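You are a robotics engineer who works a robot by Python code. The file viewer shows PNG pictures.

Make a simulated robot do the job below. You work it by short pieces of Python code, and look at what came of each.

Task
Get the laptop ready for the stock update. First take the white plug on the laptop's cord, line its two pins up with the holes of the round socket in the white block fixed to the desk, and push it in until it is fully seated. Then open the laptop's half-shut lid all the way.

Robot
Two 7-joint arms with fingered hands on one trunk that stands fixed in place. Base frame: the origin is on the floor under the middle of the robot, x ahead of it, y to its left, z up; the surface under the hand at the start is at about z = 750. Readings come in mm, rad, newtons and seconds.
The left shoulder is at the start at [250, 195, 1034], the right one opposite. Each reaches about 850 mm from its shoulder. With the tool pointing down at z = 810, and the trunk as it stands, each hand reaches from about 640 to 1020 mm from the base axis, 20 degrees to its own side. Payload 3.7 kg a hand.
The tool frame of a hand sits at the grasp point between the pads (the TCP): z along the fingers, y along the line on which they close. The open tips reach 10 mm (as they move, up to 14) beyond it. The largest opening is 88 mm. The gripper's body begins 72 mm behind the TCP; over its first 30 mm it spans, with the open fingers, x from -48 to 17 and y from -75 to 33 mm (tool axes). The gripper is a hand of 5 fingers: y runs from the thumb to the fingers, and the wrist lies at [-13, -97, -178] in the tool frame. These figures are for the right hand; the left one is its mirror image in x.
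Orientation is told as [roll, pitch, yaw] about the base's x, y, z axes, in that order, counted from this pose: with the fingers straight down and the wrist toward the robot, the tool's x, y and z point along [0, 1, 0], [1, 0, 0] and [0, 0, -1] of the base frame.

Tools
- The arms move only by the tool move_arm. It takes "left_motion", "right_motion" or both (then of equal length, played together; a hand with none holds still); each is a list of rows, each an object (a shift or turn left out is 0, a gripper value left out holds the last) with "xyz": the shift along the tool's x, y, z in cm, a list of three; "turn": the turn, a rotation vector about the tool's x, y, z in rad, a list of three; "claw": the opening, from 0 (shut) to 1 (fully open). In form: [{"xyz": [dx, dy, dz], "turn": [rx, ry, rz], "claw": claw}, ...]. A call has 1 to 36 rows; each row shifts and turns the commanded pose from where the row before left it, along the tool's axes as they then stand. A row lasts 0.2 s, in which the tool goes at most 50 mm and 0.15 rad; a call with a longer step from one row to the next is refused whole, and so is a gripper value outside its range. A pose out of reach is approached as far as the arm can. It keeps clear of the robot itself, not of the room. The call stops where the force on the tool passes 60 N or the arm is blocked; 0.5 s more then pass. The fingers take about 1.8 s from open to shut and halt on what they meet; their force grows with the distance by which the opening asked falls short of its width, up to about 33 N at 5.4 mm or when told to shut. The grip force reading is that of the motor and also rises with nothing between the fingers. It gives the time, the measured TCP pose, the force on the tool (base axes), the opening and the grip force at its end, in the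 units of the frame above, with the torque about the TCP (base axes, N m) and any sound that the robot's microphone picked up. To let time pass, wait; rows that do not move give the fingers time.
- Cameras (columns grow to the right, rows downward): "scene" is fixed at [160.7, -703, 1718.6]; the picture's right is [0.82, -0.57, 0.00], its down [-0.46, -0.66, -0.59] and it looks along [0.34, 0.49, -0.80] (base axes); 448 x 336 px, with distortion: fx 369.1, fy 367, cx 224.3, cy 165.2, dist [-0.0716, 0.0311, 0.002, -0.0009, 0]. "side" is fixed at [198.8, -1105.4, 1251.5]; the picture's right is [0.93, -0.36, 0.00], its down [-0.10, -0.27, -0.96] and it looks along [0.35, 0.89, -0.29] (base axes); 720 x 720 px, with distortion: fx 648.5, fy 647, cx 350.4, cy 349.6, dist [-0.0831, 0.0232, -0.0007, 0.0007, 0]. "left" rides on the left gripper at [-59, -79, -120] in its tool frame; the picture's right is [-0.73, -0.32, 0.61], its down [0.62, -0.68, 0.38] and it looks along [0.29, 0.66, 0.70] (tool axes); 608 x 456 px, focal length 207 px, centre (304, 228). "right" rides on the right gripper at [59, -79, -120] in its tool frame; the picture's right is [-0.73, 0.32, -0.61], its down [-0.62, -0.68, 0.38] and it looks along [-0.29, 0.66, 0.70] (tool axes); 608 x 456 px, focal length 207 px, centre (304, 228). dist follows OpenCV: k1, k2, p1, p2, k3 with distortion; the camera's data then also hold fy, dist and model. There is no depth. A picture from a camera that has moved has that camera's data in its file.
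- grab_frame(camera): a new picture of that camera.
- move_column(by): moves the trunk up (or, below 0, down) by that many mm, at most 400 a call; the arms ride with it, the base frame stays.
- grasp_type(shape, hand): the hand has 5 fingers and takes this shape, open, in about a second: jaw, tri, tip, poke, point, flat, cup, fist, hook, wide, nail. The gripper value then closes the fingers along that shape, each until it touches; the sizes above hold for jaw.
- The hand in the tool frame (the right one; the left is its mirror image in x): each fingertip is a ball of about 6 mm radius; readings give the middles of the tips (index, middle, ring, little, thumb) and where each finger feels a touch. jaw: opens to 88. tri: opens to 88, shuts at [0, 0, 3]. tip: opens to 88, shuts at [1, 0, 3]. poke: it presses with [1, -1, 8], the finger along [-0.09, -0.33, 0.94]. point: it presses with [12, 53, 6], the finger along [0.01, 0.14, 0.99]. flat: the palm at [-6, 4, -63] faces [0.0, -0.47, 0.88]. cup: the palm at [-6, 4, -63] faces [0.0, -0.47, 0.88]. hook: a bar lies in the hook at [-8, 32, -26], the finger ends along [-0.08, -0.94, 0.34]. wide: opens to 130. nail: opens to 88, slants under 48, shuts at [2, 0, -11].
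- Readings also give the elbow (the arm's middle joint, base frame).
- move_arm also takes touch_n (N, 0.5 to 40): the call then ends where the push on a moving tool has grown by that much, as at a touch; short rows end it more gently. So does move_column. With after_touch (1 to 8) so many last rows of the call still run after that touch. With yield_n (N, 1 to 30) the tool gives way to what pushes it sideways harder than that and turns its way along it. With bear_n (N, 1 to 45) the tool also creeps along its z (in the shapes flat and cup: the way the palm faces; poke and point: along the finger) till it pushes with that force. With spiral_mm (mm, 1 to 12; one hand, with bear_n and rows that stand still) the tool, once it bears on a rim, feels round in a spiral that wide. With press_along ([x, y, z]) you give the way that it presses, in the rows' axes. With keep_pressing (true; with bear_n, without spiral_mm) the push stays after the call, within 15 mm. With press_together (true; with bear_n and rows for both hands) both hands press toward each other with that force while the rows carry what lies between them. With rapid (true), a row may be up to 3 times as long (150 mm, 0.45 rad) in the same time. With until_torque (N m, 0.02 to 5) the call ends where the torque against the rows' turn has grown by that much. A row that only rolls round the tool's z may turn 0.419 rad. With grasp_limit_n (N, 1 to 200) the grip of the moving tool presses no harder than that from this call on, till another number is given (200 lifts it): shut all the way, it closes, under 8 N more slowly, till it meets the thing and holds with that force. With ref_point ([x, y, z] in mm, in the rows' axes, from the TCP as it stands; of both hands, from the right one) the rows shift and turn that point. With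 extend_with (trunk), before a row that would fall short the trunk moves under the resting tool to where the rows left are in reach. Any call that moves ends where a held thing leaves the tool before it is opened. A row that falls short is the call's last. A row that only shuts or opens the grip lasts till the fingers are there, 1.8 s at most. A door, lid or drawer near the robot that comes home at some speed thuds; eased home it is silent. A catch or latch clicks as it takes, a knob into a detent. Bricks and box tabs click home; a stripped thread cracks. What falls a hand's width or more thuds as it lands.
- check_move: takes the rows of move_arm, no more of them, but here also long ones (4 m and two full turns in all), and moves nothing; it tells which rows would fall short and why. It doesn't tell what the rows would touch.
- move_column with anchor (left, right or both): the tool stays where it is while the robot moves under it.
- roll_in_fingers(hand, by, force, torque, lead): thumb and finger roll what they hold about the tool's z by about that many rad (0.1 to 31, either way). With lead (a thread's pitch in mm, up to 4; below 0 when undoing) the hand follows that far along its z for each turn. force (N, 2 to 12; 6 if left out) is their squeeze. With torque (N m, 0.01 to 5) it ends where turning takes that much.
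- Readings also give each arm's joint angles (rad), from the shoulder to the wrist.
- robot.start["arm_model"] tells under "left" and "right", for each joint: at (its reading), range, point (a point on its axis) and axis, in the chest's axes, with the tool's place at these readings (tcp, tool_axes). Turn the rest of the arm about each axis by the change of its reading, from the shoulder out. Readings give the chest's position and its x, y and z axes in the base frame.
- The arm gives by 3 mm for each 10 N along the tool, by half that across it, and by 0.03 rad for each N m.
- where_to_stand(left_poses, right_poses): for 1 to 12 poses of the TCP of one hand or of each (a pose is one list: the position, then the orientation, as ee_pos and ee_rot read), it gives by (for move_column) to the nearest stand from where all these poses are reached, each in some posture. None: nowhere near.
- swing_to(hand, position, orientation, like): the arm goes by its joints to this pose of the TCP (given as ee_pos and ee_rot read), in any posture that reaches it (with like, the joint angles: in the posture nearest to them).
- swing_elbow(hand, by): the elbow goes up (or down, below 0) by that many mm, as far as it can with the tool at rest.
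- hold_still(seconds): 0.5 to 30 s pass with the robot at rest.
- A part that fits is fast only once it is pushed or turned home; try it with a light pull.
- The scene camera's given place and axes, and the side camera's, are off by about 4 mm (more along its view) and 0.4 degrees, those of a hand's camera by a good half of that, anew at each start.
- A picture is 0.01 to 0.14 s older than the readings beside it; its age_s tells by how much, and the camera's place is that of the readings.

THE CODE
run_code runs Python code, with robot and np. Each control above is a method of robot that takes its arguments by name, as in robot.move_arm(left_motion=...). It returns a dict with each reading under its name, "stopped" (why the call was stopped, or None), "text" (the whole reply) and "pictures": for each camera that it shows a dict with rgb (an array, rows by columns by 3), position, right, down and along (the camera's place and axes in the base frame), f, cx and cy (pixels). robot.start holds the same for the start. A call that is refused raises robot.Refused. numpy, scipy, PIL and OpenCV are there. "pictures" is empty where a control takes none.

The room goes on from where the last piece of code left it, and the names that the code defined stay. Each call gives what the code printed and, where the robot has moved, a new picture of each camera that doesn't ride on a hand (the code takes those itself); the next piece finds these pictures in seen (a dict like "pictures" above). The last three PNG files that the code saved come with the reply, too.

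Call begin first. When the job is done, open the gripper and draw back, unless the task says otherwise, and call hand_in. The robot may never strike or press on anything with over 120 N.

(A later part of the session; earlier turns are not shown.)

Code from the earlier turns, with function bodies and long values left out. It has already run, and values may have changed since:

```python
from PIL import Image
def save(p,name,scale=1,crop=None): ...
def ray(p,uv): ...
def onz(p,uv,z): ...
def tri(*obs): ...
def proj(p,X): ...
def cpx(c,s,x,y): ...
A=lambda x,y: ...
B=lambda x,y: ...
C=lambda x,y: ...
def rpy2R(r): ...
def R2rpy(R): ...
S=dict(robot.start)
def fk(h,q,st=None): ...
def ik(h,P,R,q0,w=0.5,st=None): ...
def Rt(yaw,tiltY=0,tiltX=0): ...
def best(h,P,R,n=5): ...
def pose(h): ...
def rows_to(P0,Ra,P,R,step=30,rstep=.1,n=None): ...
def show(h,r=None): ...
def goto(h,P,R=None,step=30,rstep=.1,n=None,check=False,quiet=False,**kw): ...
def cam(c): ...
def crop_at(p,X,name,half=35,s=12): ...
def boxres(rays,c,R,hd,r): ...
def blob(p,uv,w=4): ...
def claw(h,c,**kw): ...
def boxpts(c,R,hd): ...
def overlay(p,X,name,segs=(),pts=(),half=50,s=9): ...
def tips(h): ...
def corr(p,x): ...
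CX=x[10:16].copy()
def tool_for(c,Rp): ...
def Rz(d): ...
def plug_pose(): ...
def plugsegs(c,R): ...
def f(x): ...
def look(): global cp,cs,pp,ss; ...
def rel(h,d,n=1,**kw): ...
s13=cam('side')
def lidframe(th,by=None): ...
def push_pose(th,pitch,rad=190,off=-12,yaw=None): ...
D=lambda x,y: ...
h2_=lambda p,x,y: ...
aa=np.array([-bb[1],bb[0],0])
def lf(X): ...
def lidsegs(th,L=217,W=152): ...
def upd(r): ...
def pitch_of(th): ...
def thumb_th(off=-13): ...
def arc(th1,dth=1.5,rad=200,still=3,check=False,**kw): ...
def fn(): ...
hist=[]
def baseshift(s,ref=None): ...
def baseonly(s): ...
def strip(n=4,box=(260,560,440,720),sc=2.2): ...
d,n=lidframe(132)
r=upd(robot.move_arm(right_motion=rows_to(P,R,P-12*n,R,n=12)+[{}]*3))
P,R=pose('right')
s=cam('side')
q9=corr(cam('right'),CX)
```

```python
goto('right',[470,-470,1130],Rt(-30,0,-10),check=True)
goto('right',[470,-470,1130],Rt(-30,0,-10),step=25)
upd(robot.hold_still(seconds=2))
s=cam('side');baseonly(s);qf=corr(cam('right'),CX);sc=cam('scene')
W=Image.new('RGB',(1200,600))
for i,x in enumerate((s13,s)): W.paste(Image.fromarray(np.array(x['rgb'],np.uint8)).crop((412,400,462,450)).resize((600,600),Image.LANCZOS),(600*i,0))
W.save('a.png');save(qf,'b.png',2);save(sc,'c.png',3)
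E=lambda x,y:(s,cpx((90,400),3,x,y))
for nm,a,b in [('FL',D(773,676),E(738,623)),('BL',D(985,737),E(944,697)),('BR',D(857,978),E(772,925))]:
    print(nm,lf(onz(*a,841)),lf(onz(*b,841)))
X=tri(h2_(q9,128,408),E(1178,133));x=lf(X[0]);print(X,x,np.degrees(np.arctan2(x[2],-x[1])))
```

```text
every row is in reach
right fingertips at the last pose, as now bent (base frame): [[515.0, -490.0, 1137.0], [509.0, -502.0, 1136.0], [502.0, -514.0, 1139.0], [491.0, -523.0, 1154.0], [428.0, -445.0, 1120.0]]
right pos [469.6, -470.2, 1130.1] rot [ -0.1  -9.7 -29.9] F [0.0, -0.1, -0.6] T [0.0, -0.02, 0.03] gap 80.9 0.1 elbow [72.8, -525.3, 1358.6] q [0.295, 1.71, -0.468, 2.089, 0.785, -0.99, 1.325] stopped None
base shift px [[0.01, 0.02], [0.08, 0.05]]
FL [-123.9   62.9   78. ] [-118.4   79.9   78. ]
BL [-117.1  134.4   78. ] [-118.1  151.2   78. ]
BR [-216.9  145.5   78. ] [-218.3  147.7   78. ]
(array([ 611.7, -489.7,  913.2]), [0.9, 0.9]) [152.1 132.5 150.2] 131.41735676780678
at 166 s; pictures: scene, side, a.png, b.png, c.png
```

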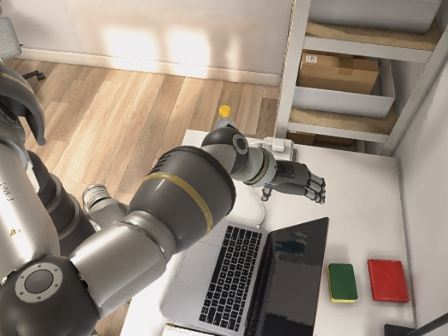

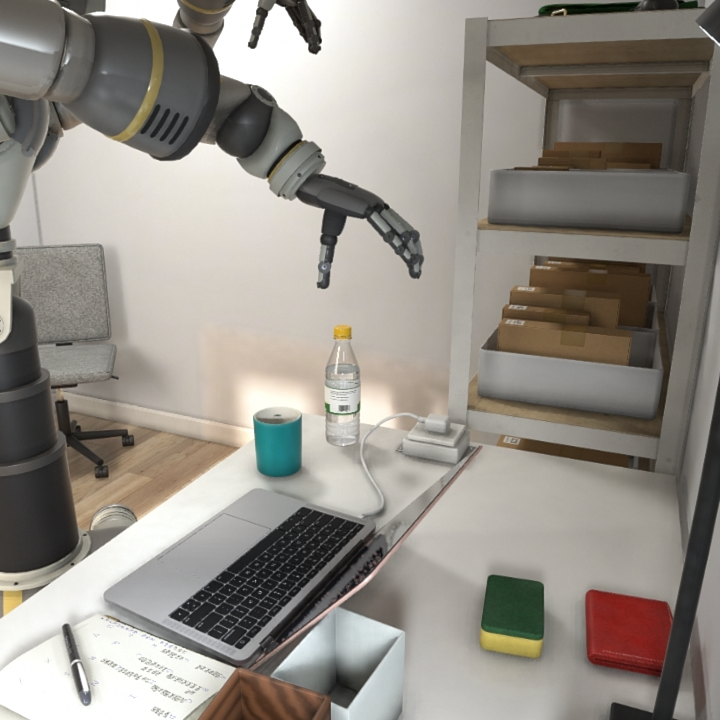

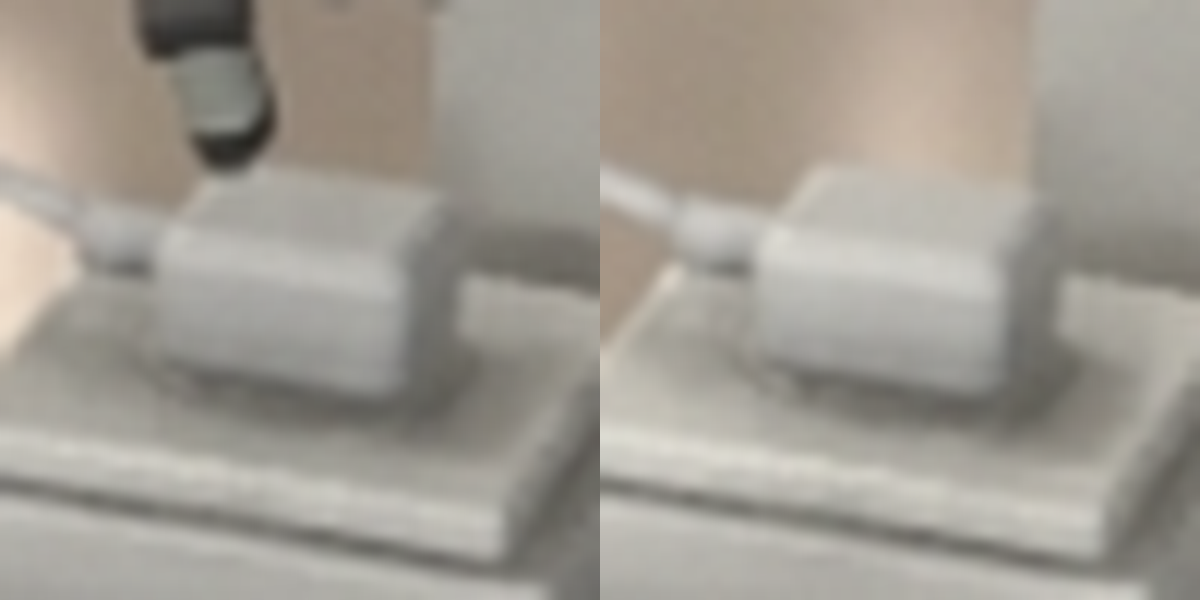

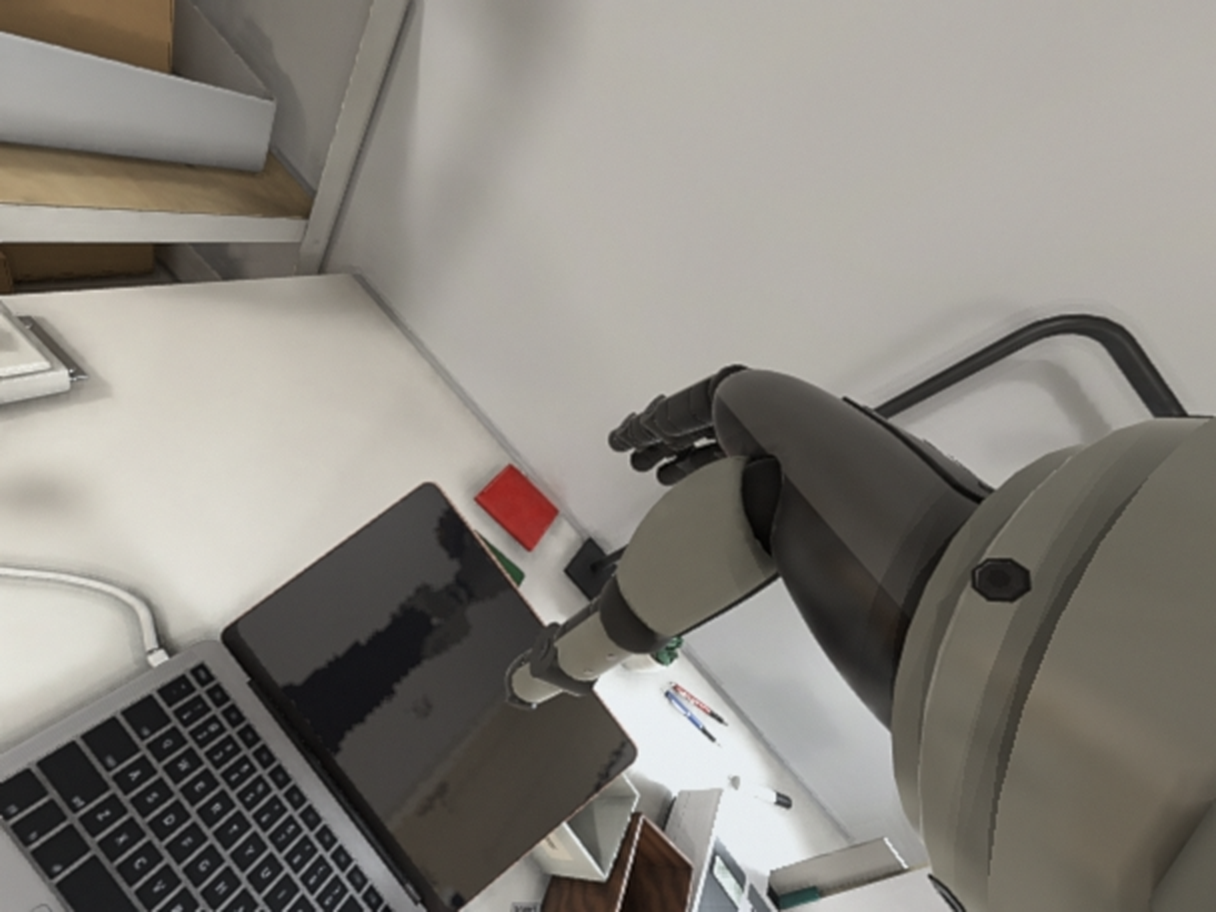

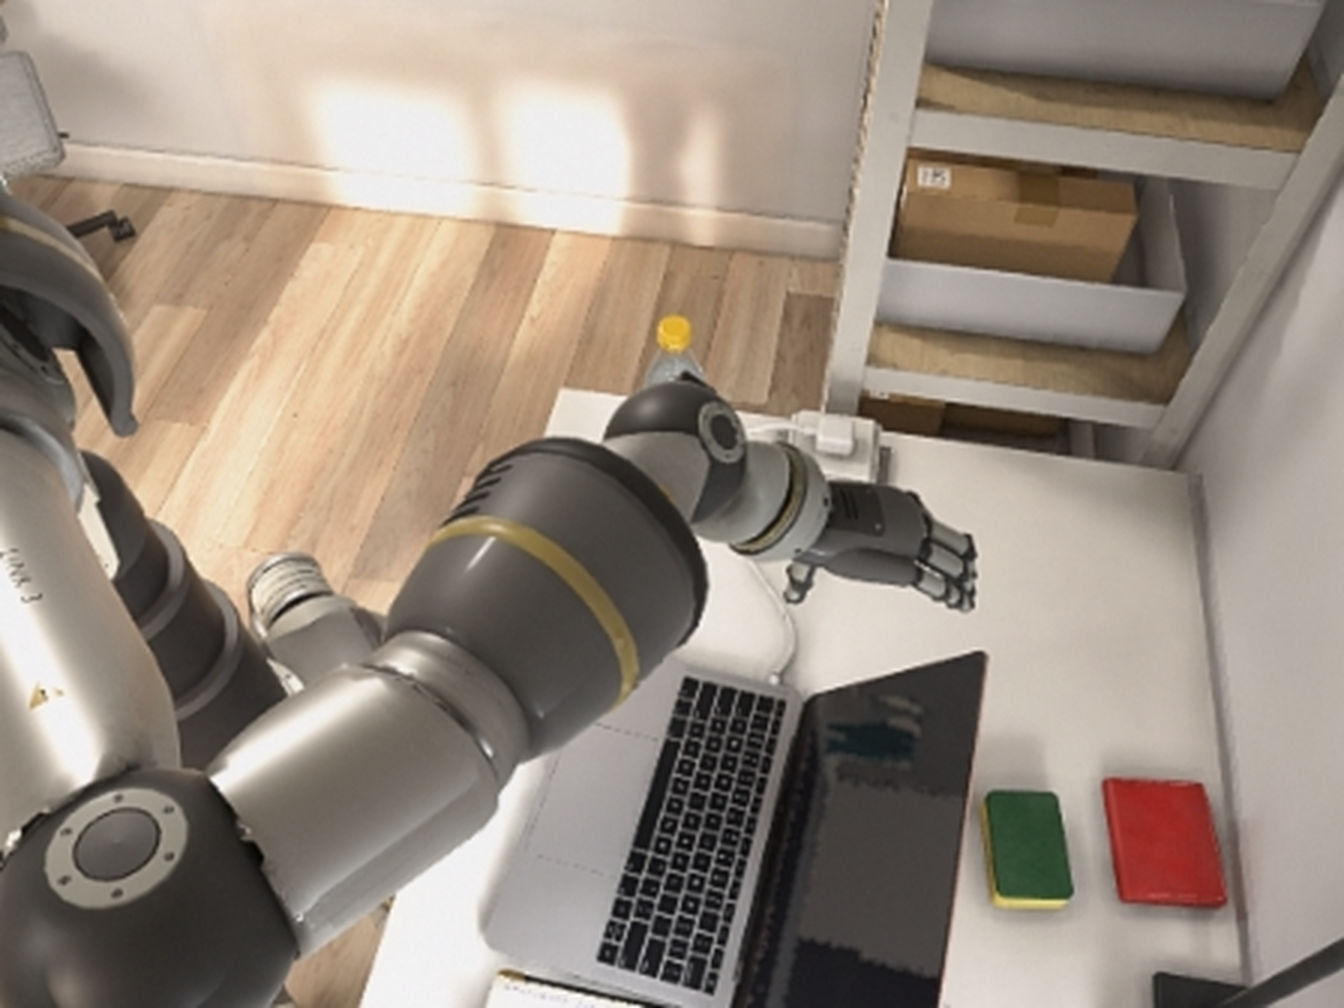

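Request:
hand_in()

```text
Handed in.
```

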